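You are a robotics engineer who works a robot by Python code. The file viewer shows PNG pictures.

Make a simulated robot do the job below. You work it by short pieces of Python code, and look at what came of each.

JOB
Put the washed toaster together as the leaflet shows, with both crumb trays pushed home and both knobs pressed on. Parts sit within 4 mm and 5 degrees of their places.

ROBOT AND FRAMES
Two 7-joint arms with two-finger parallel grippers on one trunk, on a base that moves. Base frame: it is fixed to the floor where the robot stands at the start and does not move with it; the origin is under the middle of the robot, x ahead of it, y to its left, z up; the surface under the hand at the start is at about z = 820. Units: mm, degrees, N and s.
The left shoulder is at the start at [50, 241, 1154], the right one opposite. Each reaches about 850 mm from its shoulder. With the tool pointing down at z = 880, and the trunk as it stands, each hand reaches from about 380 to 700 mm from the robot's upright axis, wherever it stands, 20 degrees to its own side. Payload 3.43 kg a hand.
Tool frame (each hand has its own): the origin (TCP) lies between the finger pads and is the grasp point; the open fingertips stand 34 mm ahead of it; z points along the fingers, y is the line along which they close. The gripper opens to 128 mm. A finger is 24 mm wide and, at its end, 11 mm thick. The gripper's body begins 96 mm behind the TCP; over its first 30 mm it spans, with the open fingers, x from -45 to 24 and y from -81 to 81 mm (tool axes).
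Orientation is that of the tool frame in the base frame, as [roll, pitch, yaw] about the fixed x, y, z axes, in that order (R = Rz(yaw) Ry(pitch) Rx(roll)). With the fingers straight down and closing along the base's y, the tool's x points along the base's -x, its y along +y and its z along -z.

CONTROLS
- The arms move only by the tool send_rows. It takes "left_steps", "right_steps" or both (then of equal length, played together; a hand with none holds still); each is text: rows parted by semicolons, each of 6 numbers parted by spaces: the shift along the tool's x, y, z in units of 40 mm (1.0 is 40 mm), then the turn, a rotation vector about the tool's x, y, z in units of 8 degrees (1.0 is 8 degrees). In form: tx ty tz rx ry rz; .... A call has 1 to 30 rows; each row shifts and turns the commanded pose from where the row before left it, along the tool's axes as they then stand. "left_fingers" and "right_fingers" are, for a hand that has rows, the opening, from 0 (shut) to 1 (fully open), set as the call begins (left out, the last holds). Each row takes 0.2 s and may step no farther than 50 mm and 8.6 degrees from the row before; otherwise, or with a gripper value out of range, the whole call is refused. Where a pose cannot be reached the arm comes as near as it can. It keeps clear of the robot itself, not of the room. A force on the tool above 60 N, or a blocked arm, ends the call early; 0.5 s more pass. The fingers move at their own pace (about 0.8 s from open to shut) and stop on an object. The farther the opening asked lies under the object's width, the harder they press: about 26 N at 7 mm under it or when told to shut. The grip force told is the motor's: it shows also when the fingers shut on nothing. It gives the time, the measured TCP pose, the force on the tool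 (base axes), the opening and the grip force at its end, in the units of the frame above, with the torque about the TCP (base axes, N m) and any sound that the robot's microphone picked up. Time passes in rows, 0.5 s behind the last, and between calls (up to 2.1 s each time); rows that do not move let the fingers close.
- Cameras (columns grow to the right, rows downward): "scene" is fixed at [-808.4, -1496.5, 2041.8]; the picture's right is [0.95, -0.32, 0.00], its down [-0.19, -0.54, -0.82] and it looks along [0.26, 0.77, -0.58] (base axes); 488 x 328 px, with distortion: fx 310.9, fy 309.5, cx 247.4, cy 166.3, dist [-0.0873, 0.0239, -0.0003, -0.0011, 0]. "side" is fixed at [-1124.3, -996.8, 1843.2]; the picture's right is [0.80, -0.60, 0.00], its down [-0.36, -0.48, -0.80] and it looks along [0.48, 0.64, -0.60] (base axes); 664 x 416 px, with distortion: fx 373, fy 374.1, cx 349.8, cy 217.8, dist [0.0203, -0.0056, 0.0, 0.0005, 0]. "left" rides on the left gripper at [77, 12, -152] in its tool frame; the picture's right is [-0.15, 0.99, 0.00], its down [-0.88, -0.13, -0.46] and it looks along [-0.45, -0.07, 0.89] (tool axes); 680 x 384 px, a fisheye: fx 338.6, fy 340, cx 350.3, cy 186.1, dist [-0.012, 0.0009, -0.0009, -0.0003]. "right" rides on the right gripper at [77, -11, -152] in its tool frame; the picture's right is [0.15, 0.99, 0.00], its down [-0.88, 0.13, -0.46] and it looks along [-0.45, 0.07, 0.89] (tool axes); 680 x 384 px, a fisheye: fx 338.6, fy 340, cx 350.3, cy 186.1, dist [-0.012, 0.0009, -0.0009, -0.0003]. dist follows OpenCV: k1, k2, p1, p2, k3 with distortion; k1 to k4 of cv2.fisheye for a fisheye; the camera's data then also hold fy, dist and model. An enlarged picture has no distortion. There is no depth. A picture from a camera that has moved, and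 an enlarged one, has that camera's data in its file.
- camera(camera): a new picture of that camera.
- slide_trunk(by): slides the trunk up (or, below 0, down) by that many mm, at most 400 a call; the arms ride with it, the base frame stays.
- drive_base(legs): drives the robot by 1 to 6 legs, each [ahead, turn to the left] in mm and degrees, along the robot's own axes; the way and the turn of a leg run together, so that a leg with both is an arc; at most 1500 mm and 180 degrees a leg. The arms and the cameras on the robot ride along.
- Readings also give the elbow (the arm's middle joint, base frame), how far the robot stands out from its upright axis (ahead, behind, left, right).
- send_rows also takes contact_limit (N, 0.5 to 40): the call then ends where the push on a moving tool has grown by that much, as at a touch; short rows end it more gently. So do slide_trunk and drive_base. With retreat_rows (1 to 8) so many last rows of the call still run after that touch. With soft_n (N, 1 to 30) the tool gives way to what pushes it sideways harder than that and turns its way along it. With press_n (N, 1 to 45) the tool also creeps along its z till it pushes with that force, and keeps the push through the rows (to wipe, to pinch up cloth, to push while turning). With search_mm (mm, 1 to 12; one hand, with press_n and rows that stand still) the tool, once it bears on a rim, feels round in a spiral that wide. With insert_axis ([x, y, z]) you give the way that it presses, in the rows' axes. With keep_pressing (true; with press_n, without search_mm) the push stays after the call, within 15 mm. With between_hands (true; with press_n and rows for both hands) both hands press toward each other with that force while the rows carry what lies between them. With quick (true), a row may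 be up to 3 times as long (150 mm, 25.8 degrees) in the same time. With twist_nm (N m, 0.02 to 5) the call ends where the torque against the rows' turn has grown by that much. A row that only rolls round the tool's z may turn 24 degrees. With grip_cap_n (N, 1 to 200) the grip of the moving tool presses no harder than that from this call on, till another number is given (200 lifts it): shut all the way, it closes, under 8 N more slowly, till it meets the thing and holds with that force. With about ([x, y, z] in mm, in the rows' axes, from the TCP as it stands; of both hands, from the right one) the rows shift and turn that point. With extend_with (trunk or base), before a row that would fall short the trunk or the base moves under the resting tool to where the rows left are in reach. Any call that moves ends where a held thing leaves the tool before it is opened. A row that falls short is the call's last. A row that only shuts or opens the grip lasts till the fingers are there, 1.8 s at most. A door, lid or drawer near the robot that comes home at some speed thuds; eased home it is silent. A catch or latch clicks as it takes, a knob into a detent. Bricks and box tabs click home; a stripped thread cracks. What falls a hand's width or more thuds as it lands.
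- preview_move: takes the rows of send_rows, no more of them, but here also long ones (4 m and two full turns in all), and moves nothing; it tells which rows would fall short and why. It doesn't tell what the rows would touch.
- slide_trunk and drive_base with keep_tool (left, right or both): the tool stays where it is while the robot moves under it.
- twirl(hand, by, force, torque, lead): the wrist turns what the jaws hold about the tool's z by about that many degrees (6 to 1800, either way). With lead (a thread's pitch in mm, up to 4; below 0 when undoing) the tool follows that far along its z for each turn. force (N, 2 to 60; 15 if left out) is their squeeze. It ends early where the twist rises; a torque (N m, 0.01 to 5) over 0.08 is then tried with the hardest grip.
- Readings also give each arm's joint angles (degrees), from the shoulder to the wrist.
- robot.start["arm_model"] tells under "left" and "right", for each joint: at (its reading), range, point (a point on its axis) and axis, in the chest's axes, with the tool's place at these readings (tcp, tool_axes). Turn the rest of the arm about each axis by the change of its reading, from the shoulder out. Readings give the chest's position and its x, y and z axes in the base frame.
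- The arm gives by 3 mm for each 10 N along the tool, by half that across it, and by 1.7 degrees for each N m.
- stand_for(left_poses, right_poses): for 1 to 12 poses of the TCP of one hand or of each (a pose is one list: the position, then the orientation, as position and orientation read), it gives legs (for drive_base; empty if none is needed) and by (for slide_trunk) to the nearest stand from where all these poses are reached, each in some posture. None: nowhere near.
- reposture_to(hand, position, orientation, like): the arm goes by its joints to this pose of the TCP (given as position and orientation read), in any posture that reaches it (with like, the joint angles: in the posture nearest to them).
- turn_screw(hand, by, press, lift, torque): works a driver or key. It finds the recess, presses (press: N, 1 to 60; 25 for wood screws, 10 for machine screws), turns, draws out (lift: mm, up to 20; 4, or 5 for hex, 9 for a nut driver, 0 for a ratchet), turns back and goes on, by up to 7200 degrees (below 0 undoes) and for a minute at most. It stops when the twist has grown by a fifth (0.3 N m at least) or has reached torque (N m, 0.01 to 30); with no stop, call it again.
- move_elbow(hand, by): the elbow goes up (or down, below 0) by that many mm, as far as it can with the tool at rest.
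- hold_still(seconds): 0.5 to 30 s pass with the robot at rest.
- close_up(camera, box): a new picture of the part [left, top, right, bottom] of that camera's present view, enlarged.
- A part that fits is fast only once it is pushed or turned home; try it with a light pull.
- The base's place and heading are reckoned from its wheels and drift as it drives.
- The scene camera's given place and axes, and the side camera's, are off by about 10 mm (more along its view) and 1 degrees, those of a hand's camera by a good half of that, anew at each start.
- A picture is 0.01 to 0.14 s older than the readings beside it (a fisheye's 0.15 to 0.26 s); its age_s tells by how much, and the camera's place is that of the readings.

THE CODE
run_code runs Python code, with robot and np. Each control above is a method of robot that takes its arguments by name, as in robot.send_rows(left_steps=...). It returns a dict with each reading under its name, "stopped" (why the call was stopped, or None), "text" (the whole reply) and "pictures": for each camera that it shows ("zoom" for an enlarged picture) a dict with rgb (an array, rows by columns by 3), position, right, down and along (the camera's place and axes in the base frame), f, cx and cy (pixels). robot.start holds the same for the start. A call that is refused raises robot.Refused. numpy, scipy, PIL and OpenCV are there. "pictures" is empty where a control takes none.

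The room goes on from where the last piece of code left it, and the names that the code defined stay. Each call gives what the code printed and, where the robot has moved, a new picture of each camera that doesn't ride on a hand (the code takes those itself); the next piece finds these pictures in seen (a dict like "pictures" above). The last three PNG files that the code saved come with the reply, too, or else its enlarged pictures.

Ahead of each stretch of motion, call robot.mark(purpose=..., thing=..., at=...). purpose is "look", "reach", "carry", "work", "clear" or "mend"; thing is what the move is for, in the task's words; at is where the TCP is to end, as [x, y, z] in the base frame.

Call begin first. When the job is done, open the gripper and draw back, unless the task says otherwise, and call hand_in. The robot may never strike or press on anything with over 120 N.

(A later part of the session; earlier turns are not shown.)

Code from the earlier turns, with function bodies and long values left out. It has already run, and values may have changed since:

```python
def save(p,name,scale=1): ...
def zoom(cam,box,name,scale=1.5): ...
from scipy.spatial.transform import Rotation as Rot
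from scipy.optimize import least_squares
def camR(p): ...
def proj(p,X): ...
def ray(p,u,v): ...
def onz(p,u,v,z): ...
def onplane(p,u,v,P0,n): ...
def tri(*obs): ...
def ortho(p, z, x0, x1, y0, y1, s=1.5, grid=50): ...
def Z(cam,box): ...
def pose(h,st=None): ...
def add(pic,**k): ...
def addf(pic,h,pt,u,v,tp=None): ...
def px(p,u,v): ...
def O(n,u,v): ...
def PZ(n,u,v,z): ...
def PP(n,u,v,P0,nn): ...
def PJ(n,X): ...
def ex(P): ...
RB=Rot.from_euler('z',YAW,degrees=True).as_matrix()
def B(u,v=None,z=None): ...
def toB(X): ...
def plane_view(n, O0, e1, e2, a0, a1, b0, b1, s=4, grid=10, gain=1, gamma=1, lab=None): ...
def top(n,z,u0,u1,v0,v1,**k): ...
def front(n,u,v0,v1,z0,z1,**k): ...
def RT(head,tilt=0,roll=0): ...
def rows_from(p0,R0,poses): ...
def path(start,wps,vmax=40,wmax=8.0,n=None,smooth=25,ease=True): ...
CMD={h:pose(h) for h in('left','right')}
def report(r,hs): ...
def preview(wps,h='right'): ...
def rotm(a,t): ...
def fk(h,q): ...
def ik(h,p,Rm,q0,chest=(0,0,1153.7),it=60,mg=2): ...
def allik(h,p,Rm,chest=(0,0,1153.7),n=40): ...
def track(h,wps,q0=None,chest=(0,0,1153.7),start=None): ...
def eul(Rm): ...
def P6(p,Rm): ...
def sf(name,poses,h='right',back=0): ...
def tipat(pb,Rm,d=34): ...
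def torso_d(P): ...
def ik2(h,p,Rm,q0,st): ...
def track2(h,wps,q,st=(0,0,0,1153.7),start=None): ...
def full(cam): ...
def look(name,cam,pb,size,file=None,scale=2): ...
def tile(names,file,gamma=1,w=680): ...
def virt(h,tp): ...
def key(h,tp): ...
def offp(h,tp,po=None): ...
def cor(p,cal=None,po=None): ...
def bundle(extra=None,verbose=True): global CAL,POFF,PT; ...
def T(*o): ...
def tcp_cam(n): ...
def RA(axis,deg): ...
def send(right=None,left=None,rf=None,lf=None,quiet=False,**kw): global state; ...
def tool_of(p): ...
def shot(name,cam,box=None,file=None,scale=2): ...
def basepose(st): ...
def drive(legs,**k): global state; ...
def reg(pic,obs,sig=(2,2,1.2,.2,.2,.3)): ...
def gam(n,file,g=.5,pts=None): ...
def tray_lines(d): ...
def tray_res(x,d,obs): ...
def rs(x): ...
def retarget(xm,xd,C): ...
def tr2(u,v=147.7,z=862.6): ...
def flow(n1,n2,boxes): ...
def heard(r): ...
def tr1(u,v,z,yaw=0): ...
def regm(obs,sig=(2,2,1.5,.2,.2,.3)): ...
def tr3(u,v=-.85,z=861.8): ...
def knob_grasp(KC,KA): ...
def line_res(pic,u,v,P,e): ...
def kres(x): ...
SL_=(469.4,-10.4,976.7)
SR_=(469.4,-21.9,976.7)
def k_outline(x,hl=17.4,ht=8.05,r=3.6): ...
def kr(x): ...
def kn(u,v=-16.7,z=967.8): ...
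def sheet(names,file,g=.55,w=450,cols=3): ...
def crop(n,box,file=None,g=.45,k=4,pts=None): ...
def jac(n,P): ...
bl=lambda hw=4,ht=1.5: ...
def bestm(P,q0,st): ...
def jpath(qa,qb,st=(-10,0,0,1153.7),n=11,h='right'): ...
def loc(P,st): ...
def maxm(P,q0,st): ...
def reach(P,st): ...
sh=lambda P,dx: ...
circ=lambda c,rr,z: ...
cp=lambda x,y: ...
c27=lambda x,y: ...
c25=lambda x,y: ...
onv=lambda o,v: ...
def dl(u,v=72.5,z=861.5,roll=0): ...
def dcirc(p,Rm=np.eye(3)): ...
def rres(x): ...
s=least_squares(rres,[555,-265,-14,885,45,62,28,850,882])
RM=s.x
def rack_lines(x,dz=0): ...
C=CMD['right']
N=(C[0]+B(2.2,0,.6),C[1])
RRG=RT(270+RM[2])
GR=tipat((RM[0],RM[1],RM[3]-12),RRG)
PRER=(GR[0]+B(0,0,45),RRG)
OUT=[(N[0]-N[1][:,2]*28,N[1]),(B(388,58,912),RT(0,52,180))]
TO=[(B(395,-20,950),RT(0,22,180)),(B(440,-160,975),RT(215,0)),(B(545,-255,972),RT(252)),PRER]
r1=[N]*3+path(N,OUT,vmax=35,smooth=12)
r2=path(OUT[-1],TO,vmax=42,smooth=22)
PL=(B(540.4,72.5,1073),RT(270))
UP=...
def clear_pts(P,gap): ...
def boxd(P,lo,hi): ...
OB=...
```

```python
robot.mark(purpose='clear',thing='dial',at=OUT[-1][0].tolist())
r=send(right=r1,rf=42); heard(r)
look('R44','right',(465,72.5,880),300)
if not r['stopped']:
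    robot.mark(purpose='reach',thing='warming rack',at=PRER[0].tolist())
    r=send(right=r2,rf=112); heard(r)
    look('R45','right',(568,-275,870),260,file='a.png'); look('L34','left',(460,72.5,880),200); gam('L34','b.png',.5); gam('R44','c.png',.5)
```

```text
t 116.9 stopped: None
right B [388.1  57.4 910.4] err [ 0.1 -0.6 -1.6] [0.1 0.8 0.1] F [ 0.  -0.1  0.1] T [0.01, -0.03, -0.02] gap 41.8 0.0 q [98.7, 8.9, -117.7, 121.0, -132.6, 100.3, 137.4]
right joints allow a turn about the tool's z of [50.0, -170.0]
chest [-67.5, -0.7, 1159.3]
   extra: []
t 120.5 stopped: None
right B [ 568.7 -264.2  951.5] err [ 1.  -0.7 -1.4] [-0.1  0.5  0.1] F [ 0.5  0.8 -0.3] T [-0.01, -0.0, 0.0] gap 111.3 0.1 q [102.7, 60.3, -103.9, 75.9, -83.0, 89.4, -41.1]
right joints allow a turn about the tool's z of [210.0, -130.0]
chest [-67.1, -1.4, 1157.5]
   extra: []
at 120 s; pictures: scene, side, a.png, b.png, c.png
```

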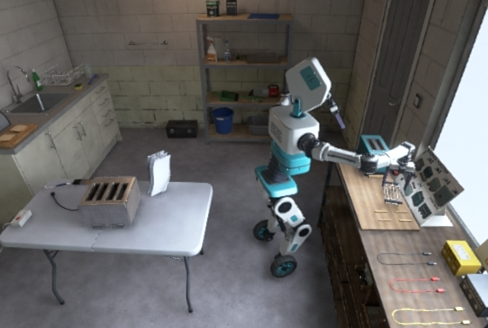

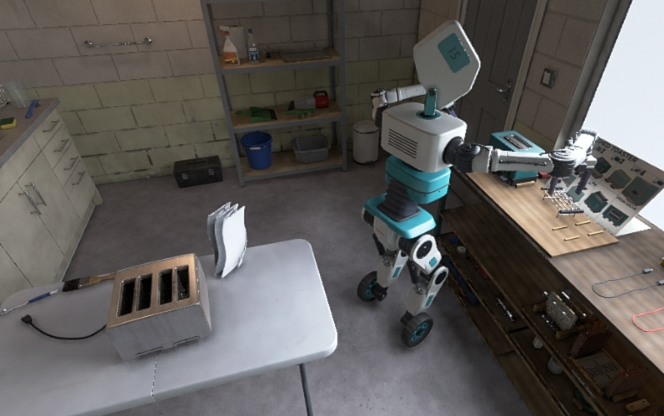

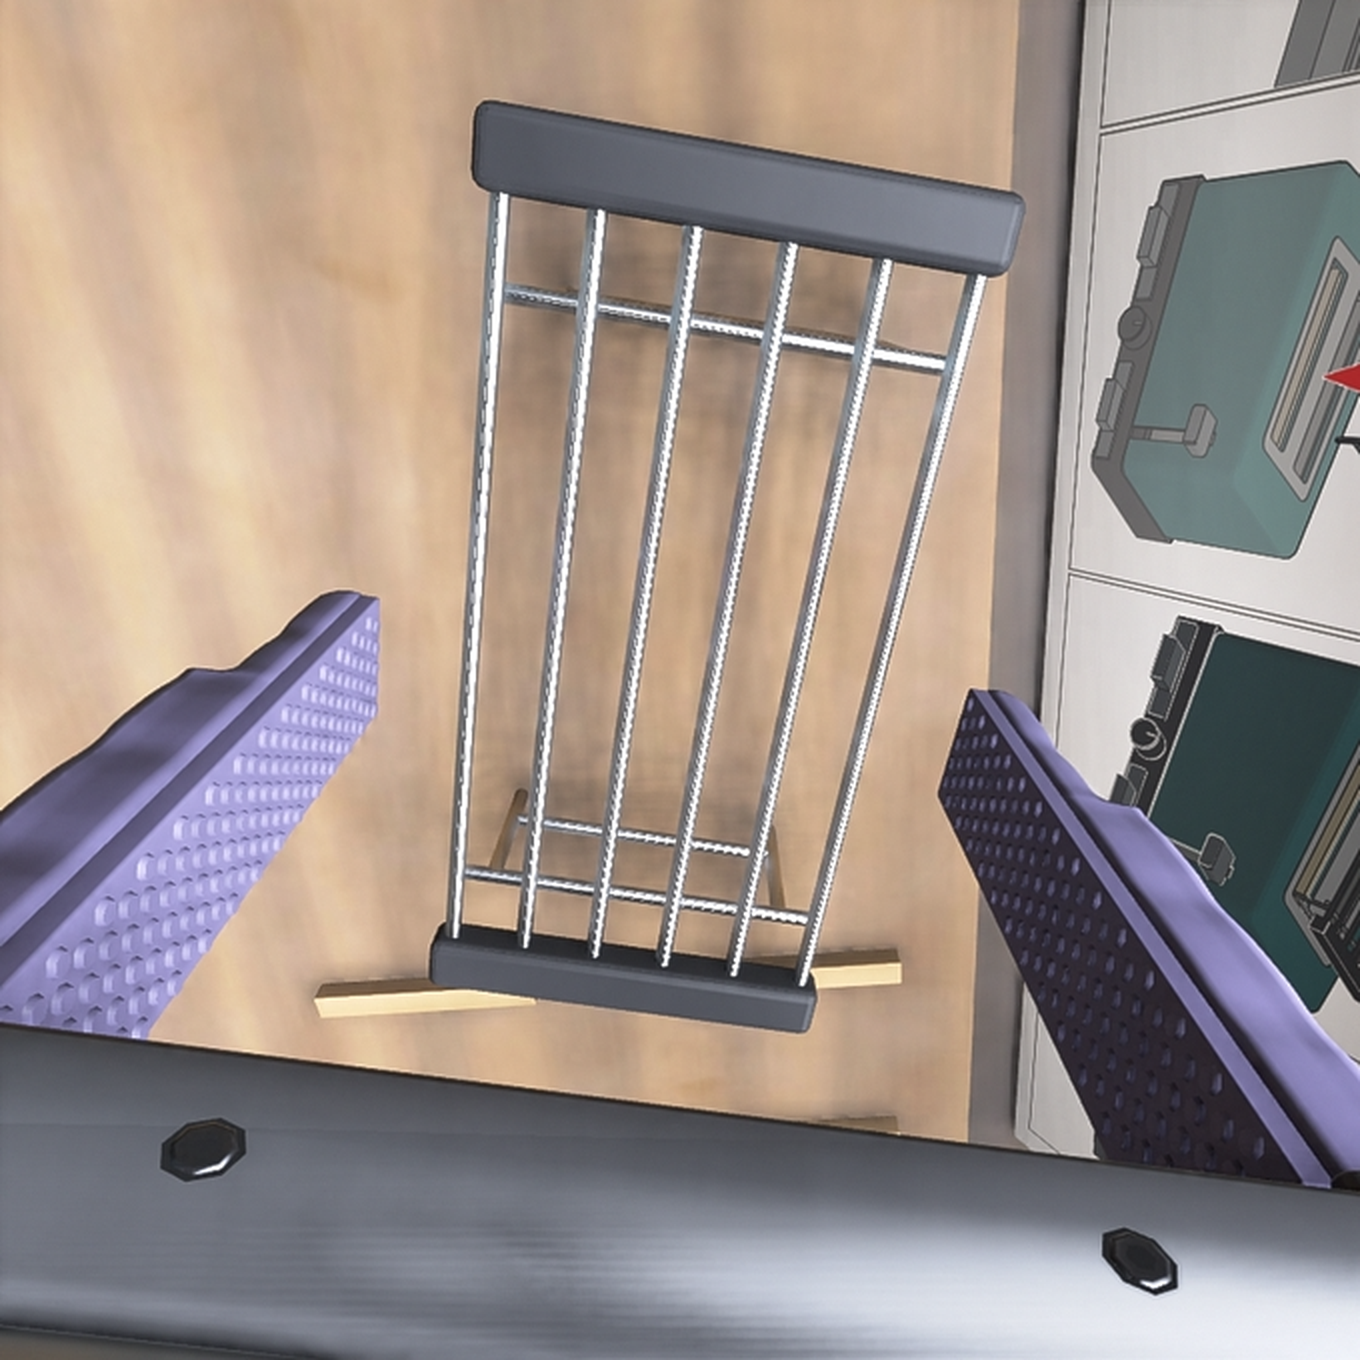

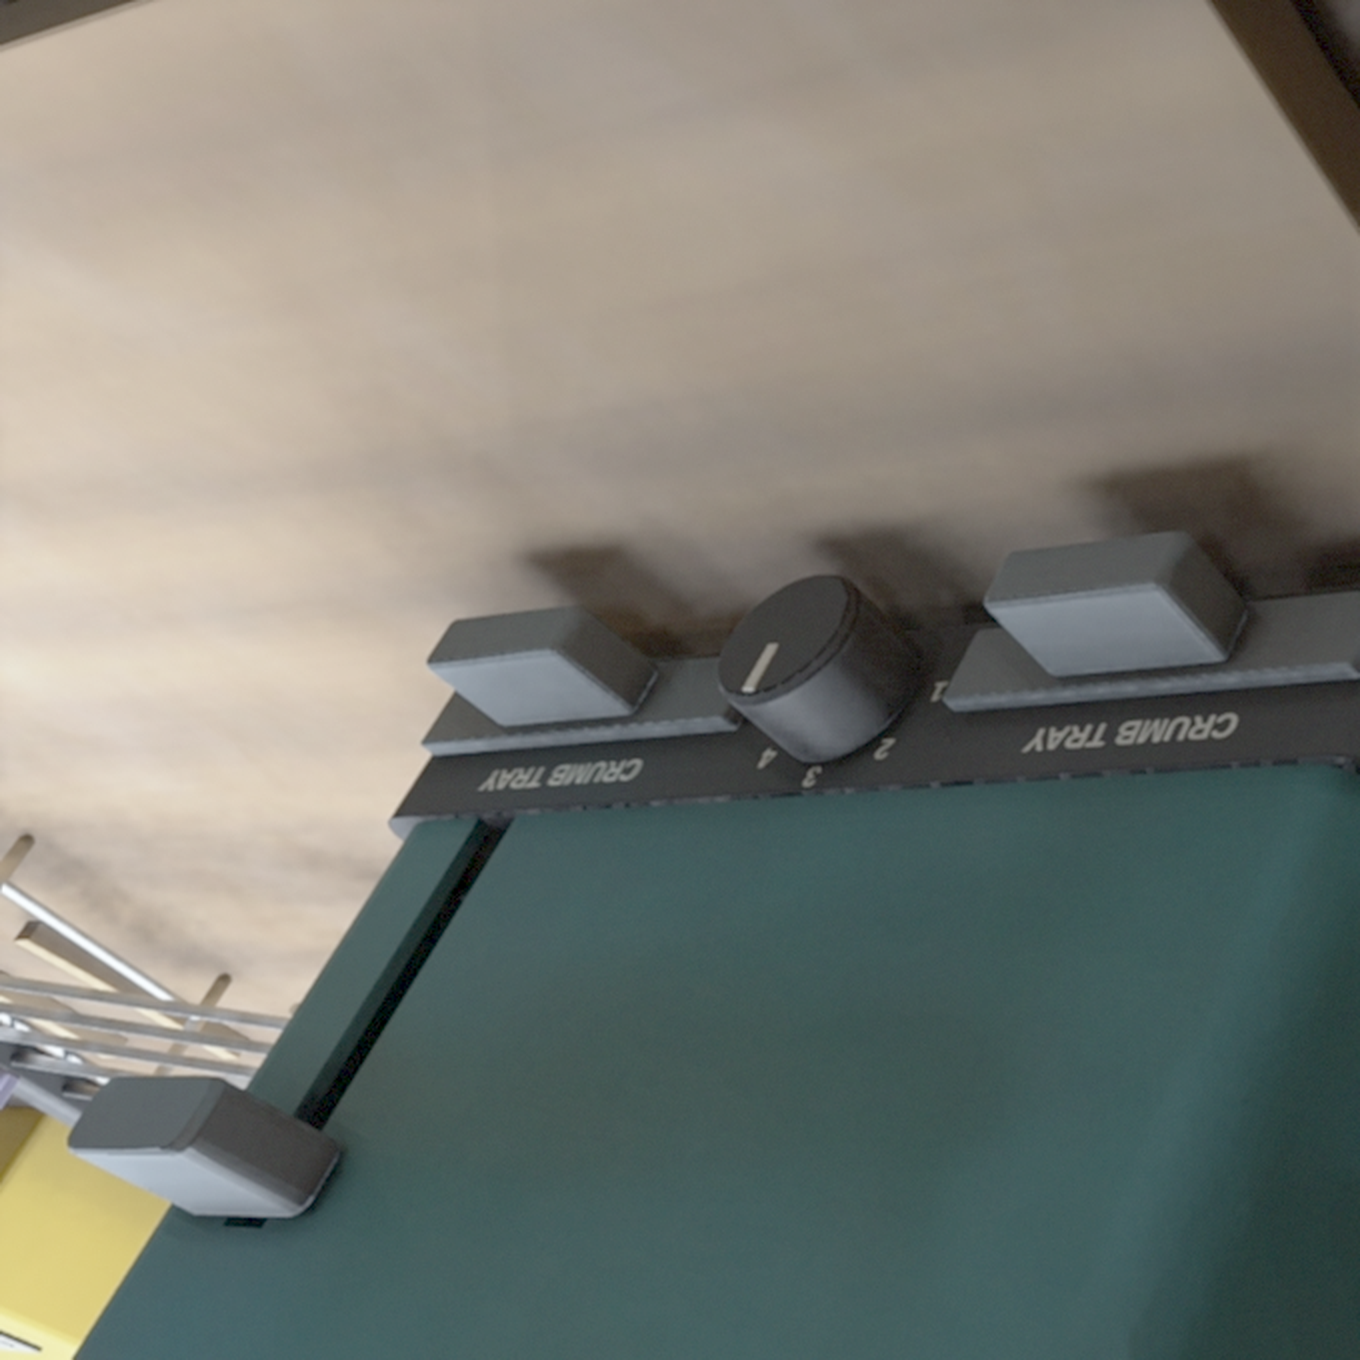

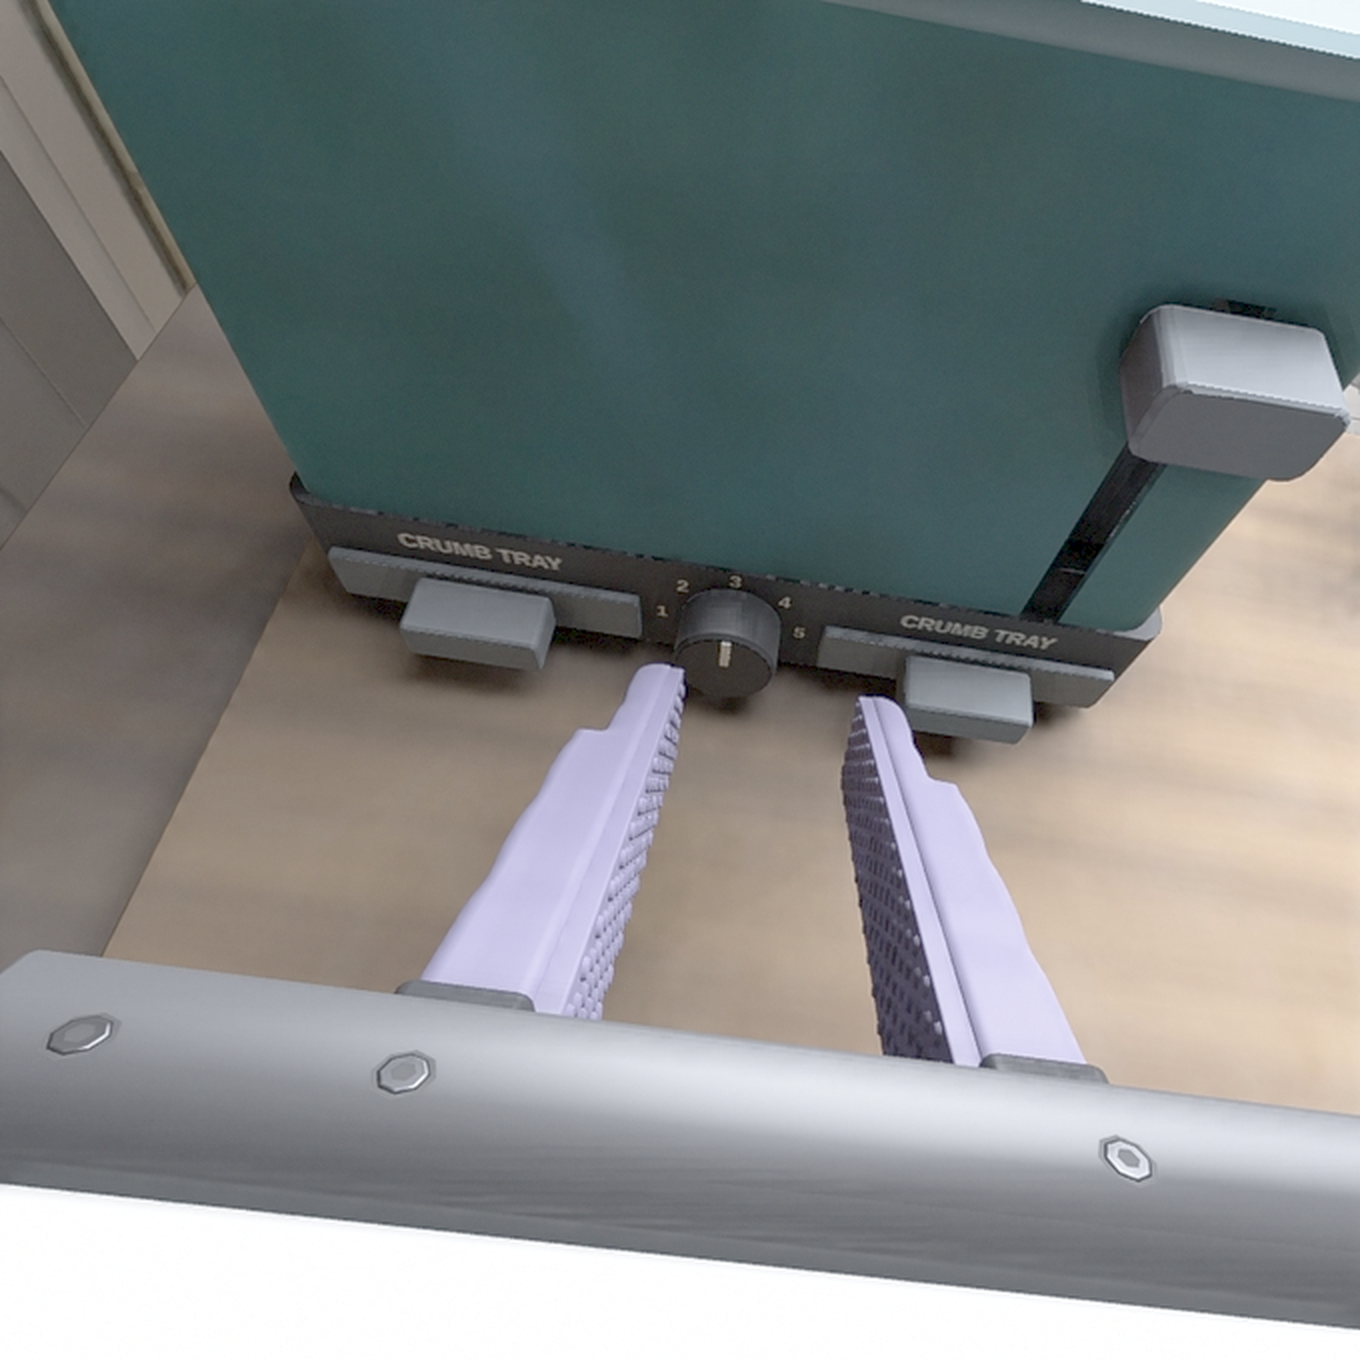

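```python
def rk(x):
    cu,cv,ya,zr,hw,ll,lw,zl,zu=x; s=np.array([np.cos(np.radians(ya)),np.sin(np.radians(ya)),0]); l=np.array([-s[1],s[0],0]); z=np.array([0,0,1.]); c=np.array([cu,cv,0])
    return dict(near=[c-hw*s+zr*z,l],far=[c+hw*s+zr*z,l],uL=[c+ll*l+zu*z,s],uR=[c-ll*l+zu*z,s],lR=[c-ll*l+zl*z,s],lL=[c+ll*l+zl*z,s],gRn=[c-ll*l-lw*s,z],gRf=[c-ll*l+lw*s,z],gLn=[c+ll*l-lw*s,z],gLf=[c+ll*l+lw*s,z])
K=rk(RM)
obs=[('R45',K[k],u,v) for k,pts in dict(near=[(499,196),(456,934)],far=[(976,278),(804,982)],uL=[(510,293),(940,365)],uR=[(468,873),(805,918)],lR=[(522,820),(750,852)],gRn=[(521,797),(497,866)],gRf=[(782,905)]).items() for u,v in pts]
TR=regm(obs+[('R45','Anl',315,1001),('R45','Bfl',900,964)],sig=(3,3,2,.3,.3,.5))
print(np.round(toB(np.degrees(Rot.from_matrix(TR[1]@RRG.T).as_rotvec())),2))
gam('R45','a.png',.9,pts=rack_lines(RM)+[[toB(PT['Anl'])],[toB(PT['Bfl'])]])
```

```text
reg off [-1.5  1.6  0.8] [0.35, -0.5, -0.54] rms 1.04 tcp [ 567.2 -262.3  951.5]
[ 0.2  0.1 -0.5]
at 120 s; pictures: a.png
```

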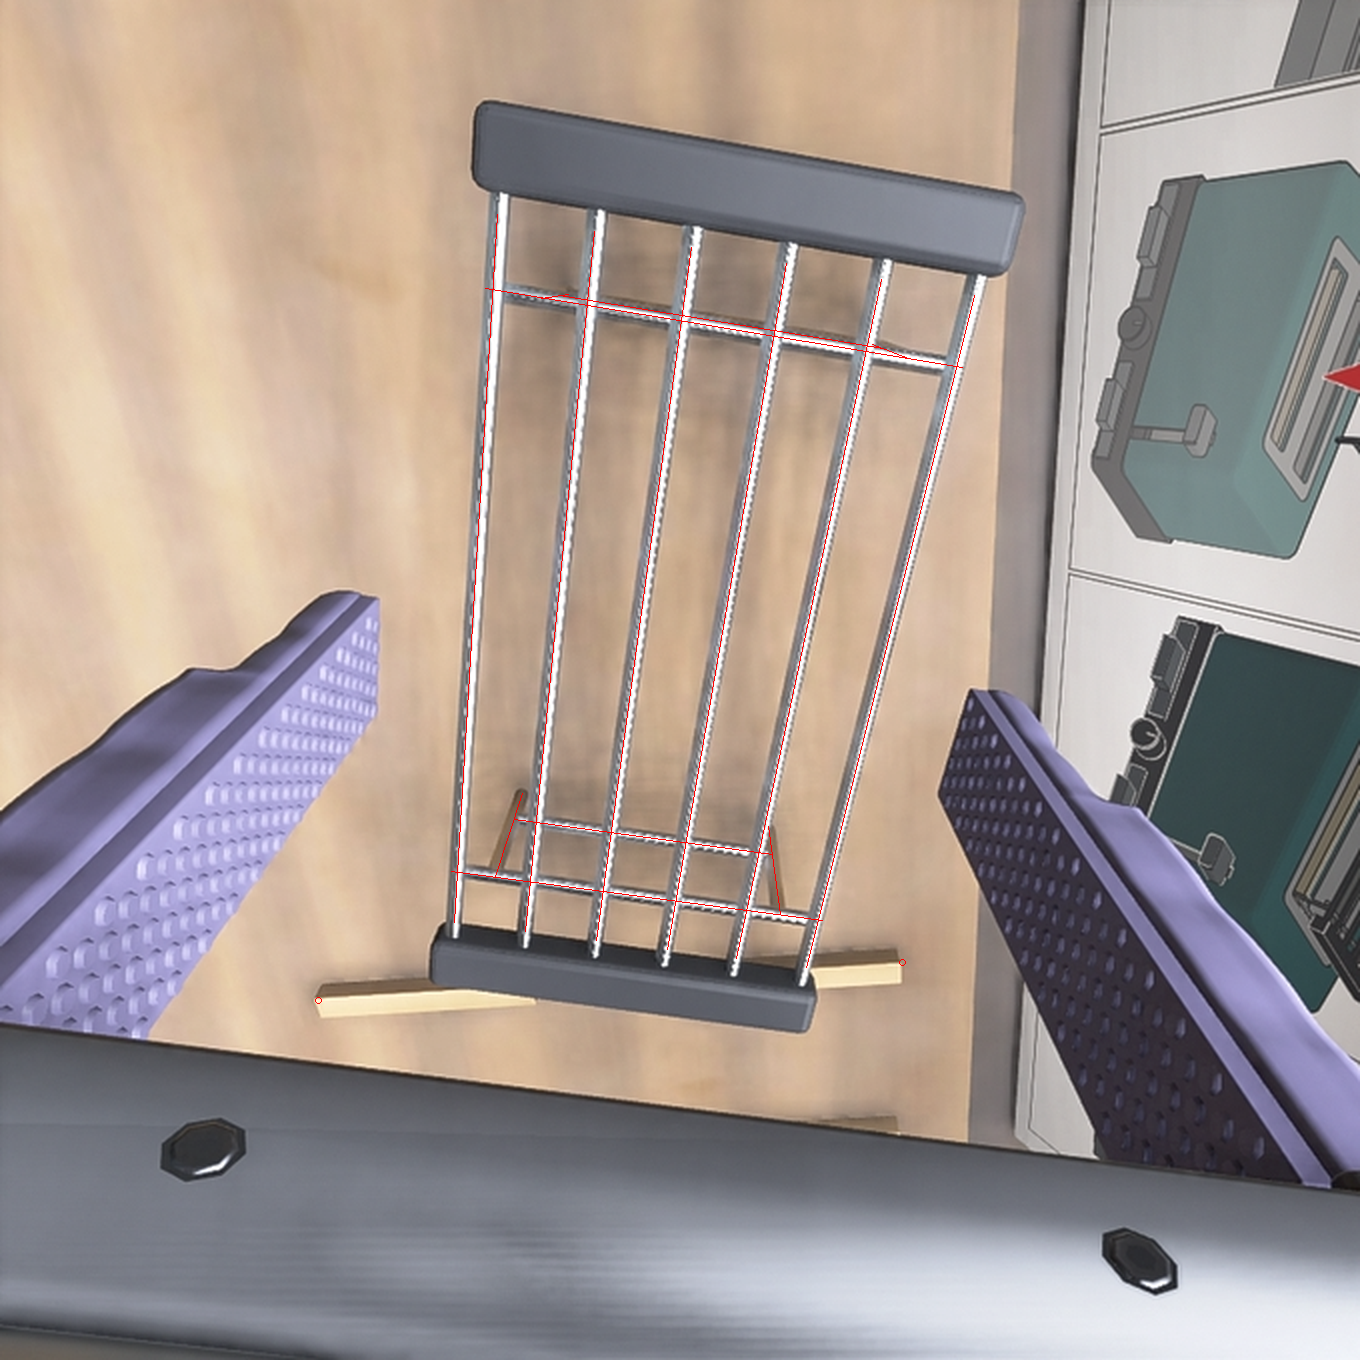

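```python
CMD['right']=TR
GR=tipat((RM[0],RM[1],RM[3]-13),RRG)
robot.mark(purpose='reach',thing='warming rack',at=GR[0].tolist())
r=send(right=path(TR,[GR],vmax=18),quiet=True); print(r['stopped'],r['right_contact_force'])
if not r['stopped']:
    r=send(right=[GR],rf=0); heard(r)
look('R46','right',(568,-275,875),230,file='a.png'); look('S15','side',(568,-265,875),300,file='b.png')
```

```text
None [-0.5, 0.3, 0.4]
t 122.7 stopped: None
right B [ 568.4 -265.5  907.2] err [ 0.7 -1.9  0.3] [-0.1  0.8  0.3] F [-0.3  1.2  0.1] T [0.02, 0.01, -0.02] gap 93.0 26.0 q [98.8, 60.5, -106.3, 76.1, -83.5, 83.2, -41.5]
left_mean force [-0.33, -0.07, 0.25]
right_mean force [0.0, -0.01, 0.15]
right joints allow a turn about the tool's z of [210.0, -130.0]
chest [-67.7, -0.8, 1159.4]
   extra: []
at 123 s; pictures: scene, side, a.png, b.png
```

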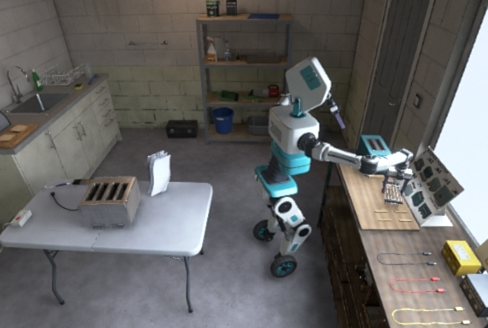

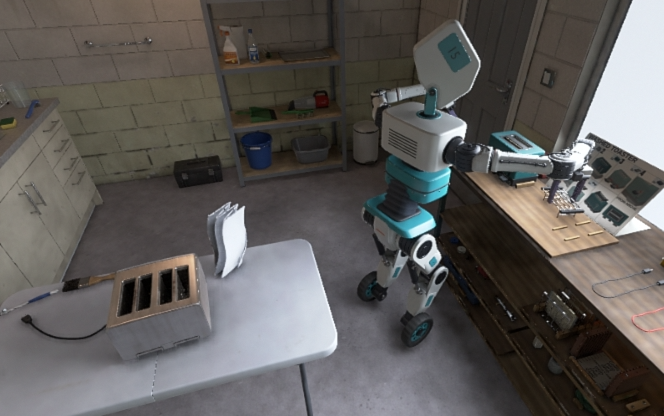

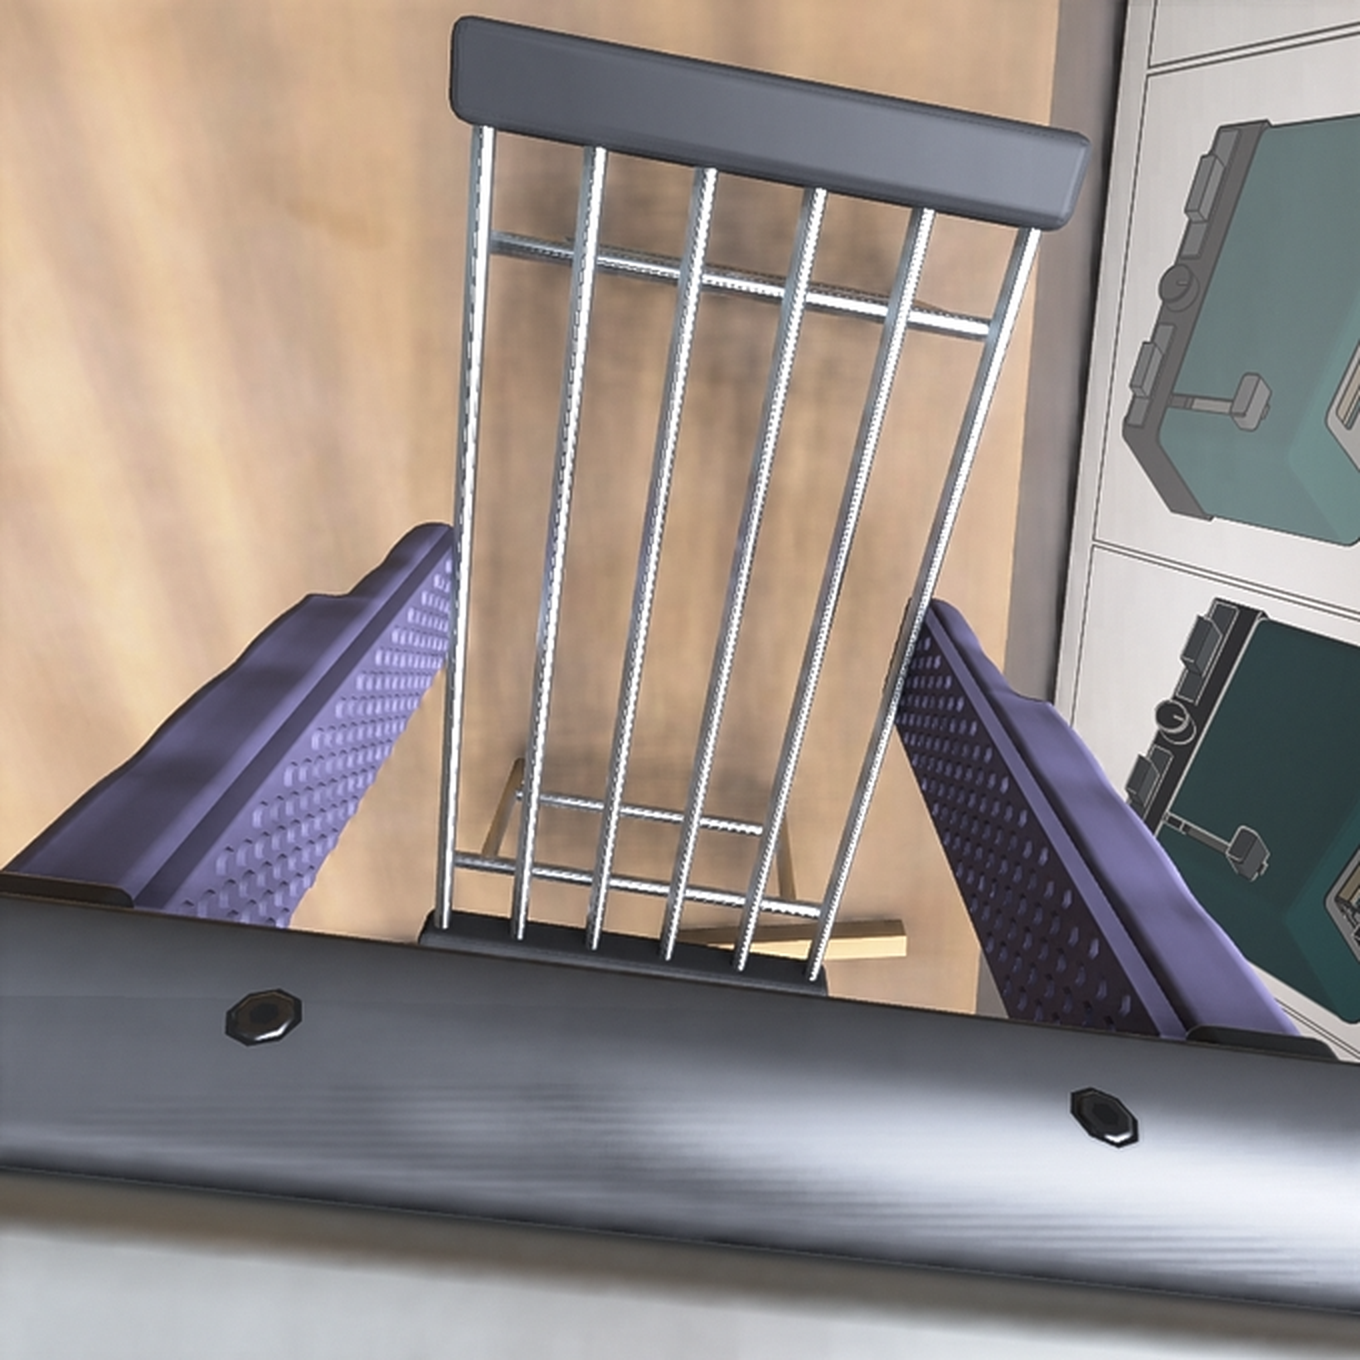

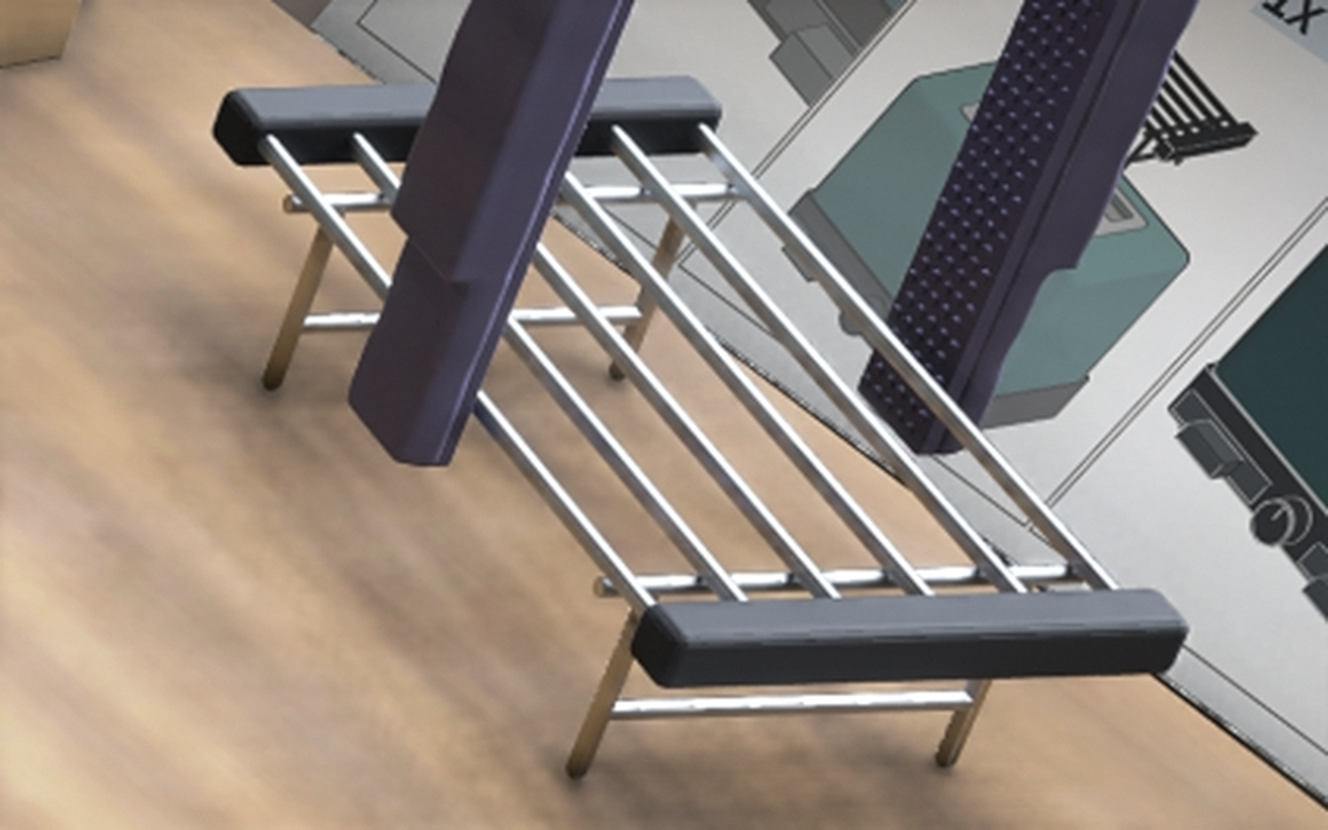

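```python
obs=[('R46',K[k],u,v) for k,pts in dict(near=[(483,130),(443,922)],far=[(1029,236),(814,975)],uL=[(496,243),(985,329)],uR=[(458,860),(816,911)],lR=[(545,799),(757,829)],gRn=[(517,765),(489,850)],gRf=[(787,895)]).items() for u,v in pts]
TRG=regm(obs,sig=(3,3,2,.3,.3,.5))
Rr=RB@Rot.from_euler('z',RM[2],degrees=True).as_matrix(); RKT=(TRG[1].T@(B(RM[0],RM[1],836)-TRG[0]),TRG[1].T@Rr); print(RKT[0],np.round(RKT[1],3))
def rp(z,u=540.4,v=72.5,ya=0):
    Rm=RB@Rot.from_euler('z',ya,degrees=True).as_matrix()@RKT[1].T; return (B(u,v,z)-Rm@RKT[0],Rm)
CMD['right']=TRG
W=[rp(900,RM[0],RM[1],RM[2]),rp(1022,558,-232,-9),rp(1048,546,-130,-3),rp(1044,540.4,30),rp(1028)]
rows=path(TRG,W,vmax=40,smooth=30); print(len(rows)); preview(rows)
def rackpts(P): return np.array([toB(P[0]+P[1]@(RKT[0]+RKT[1]@[a_,b_,c_])) for a_ in(-1,1) for b_ in(-1,1) for a_,b_,c_ in[(a_*37,b_*67,0),(a_*50,b_*95,44)]])
print('clear',[round(boxd(rackpts(P),*OB['toaster'])) for P in rows])
```

```text
reg off [-0.7  1.9 -0.1] [-0.03, -0.27, -0.04] rms 1.02 tcp [ 567.9 -263.4  906.5]
[ 0.1  0.1 70.5] [[-0.  1. -0.]
 [ 1.  0. -0.]
 [-0. -0. -1.]]
15
every row is in reach
clear [265, 265, 261, 253, 245, 229, 197, 164, 131, 95, 61, 33, 25, 17, 12]
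at 123 s; pictures: scene, side
```

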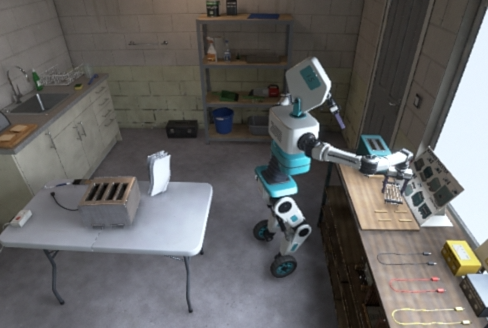

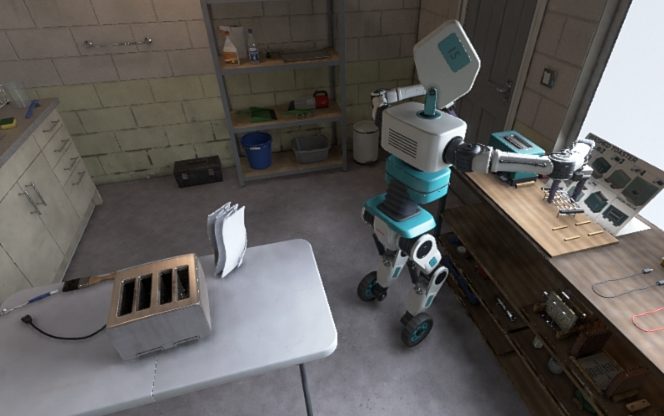

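```python
RC=[(i*x,j*y,z) for i in(-1,1) for j in(-1,1) for x,y,z in[(37,67,0),(50,95,44)]]
def rackpts(P): return np.array([toB(P[0]+P[1]@(RKT[0]+RKT[1]@c)) for c in RC])
print('clear',[round(boxd(rackpts(P),*OB['toaster'])) for P in rows])
print([np.round(toB(P[0])).tolist() for P in rows])
```

```text
clear [104, 104, 100, 92, 85, 82, 66, 39, 31, 31, 30, 29, 25, 17, 12]
[[568.0, -263.0, 920.0], [568.0, -263.0, 949.0], [567.0, -259.0, 986.0], [564.0, -250.0, 1022.0], [561.0, -241.0, 1058.0], [557.0, -223.0, 1090.0], [553.0, -189.0, 1103.0], [549.0, -153.0, 1112.0], [546.0, -116.0, 1118.0], [544.0, -79.0, 1117.0], [543.0, -42.0, 1116.0], [542.0, -5.0, 1115.0], [541.0, 32.0, 1112.0], [541.0, 61.0, 1103.0], [541.0, 73.0, 1099.0]]
at 123 s; pictures: none, as the robot has not moved
```

```python
robot.mark(purpose='carry',thing='warming rack',at=rp(1001)[0].tolist())
r=send(right=rows); heard(r)
look('R47','right',(540,68,1025),200); look('L35','left',(540,72,1030),200); look('S16','side',(540,72,1030),260)
gam('R47','a.png',.8); gam('L35','b.png',.7); gam('S16','c.png',.8)
```

```text
t 126.2 stopped: None
right B [ 540.5   70.5 1098.8] err [-0.1 -2.2  0.3] [-0.1 -0.3 -0.3] F [ 1.7 -0.2 -1.4] T [-0.01, 0.02, 0.01] gap 93.0 25.4 q [110.2, 6.0, -97.2, 36.7, -74.0, 103.4, -38.5]
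right joints allow a turn about the tool's z of [210.0, -130.0]
chest [-67.6, -0.7, 1156.5]
   extra: []
at 126 s; pictures: scene, side, a.png, b.png, c.png
```

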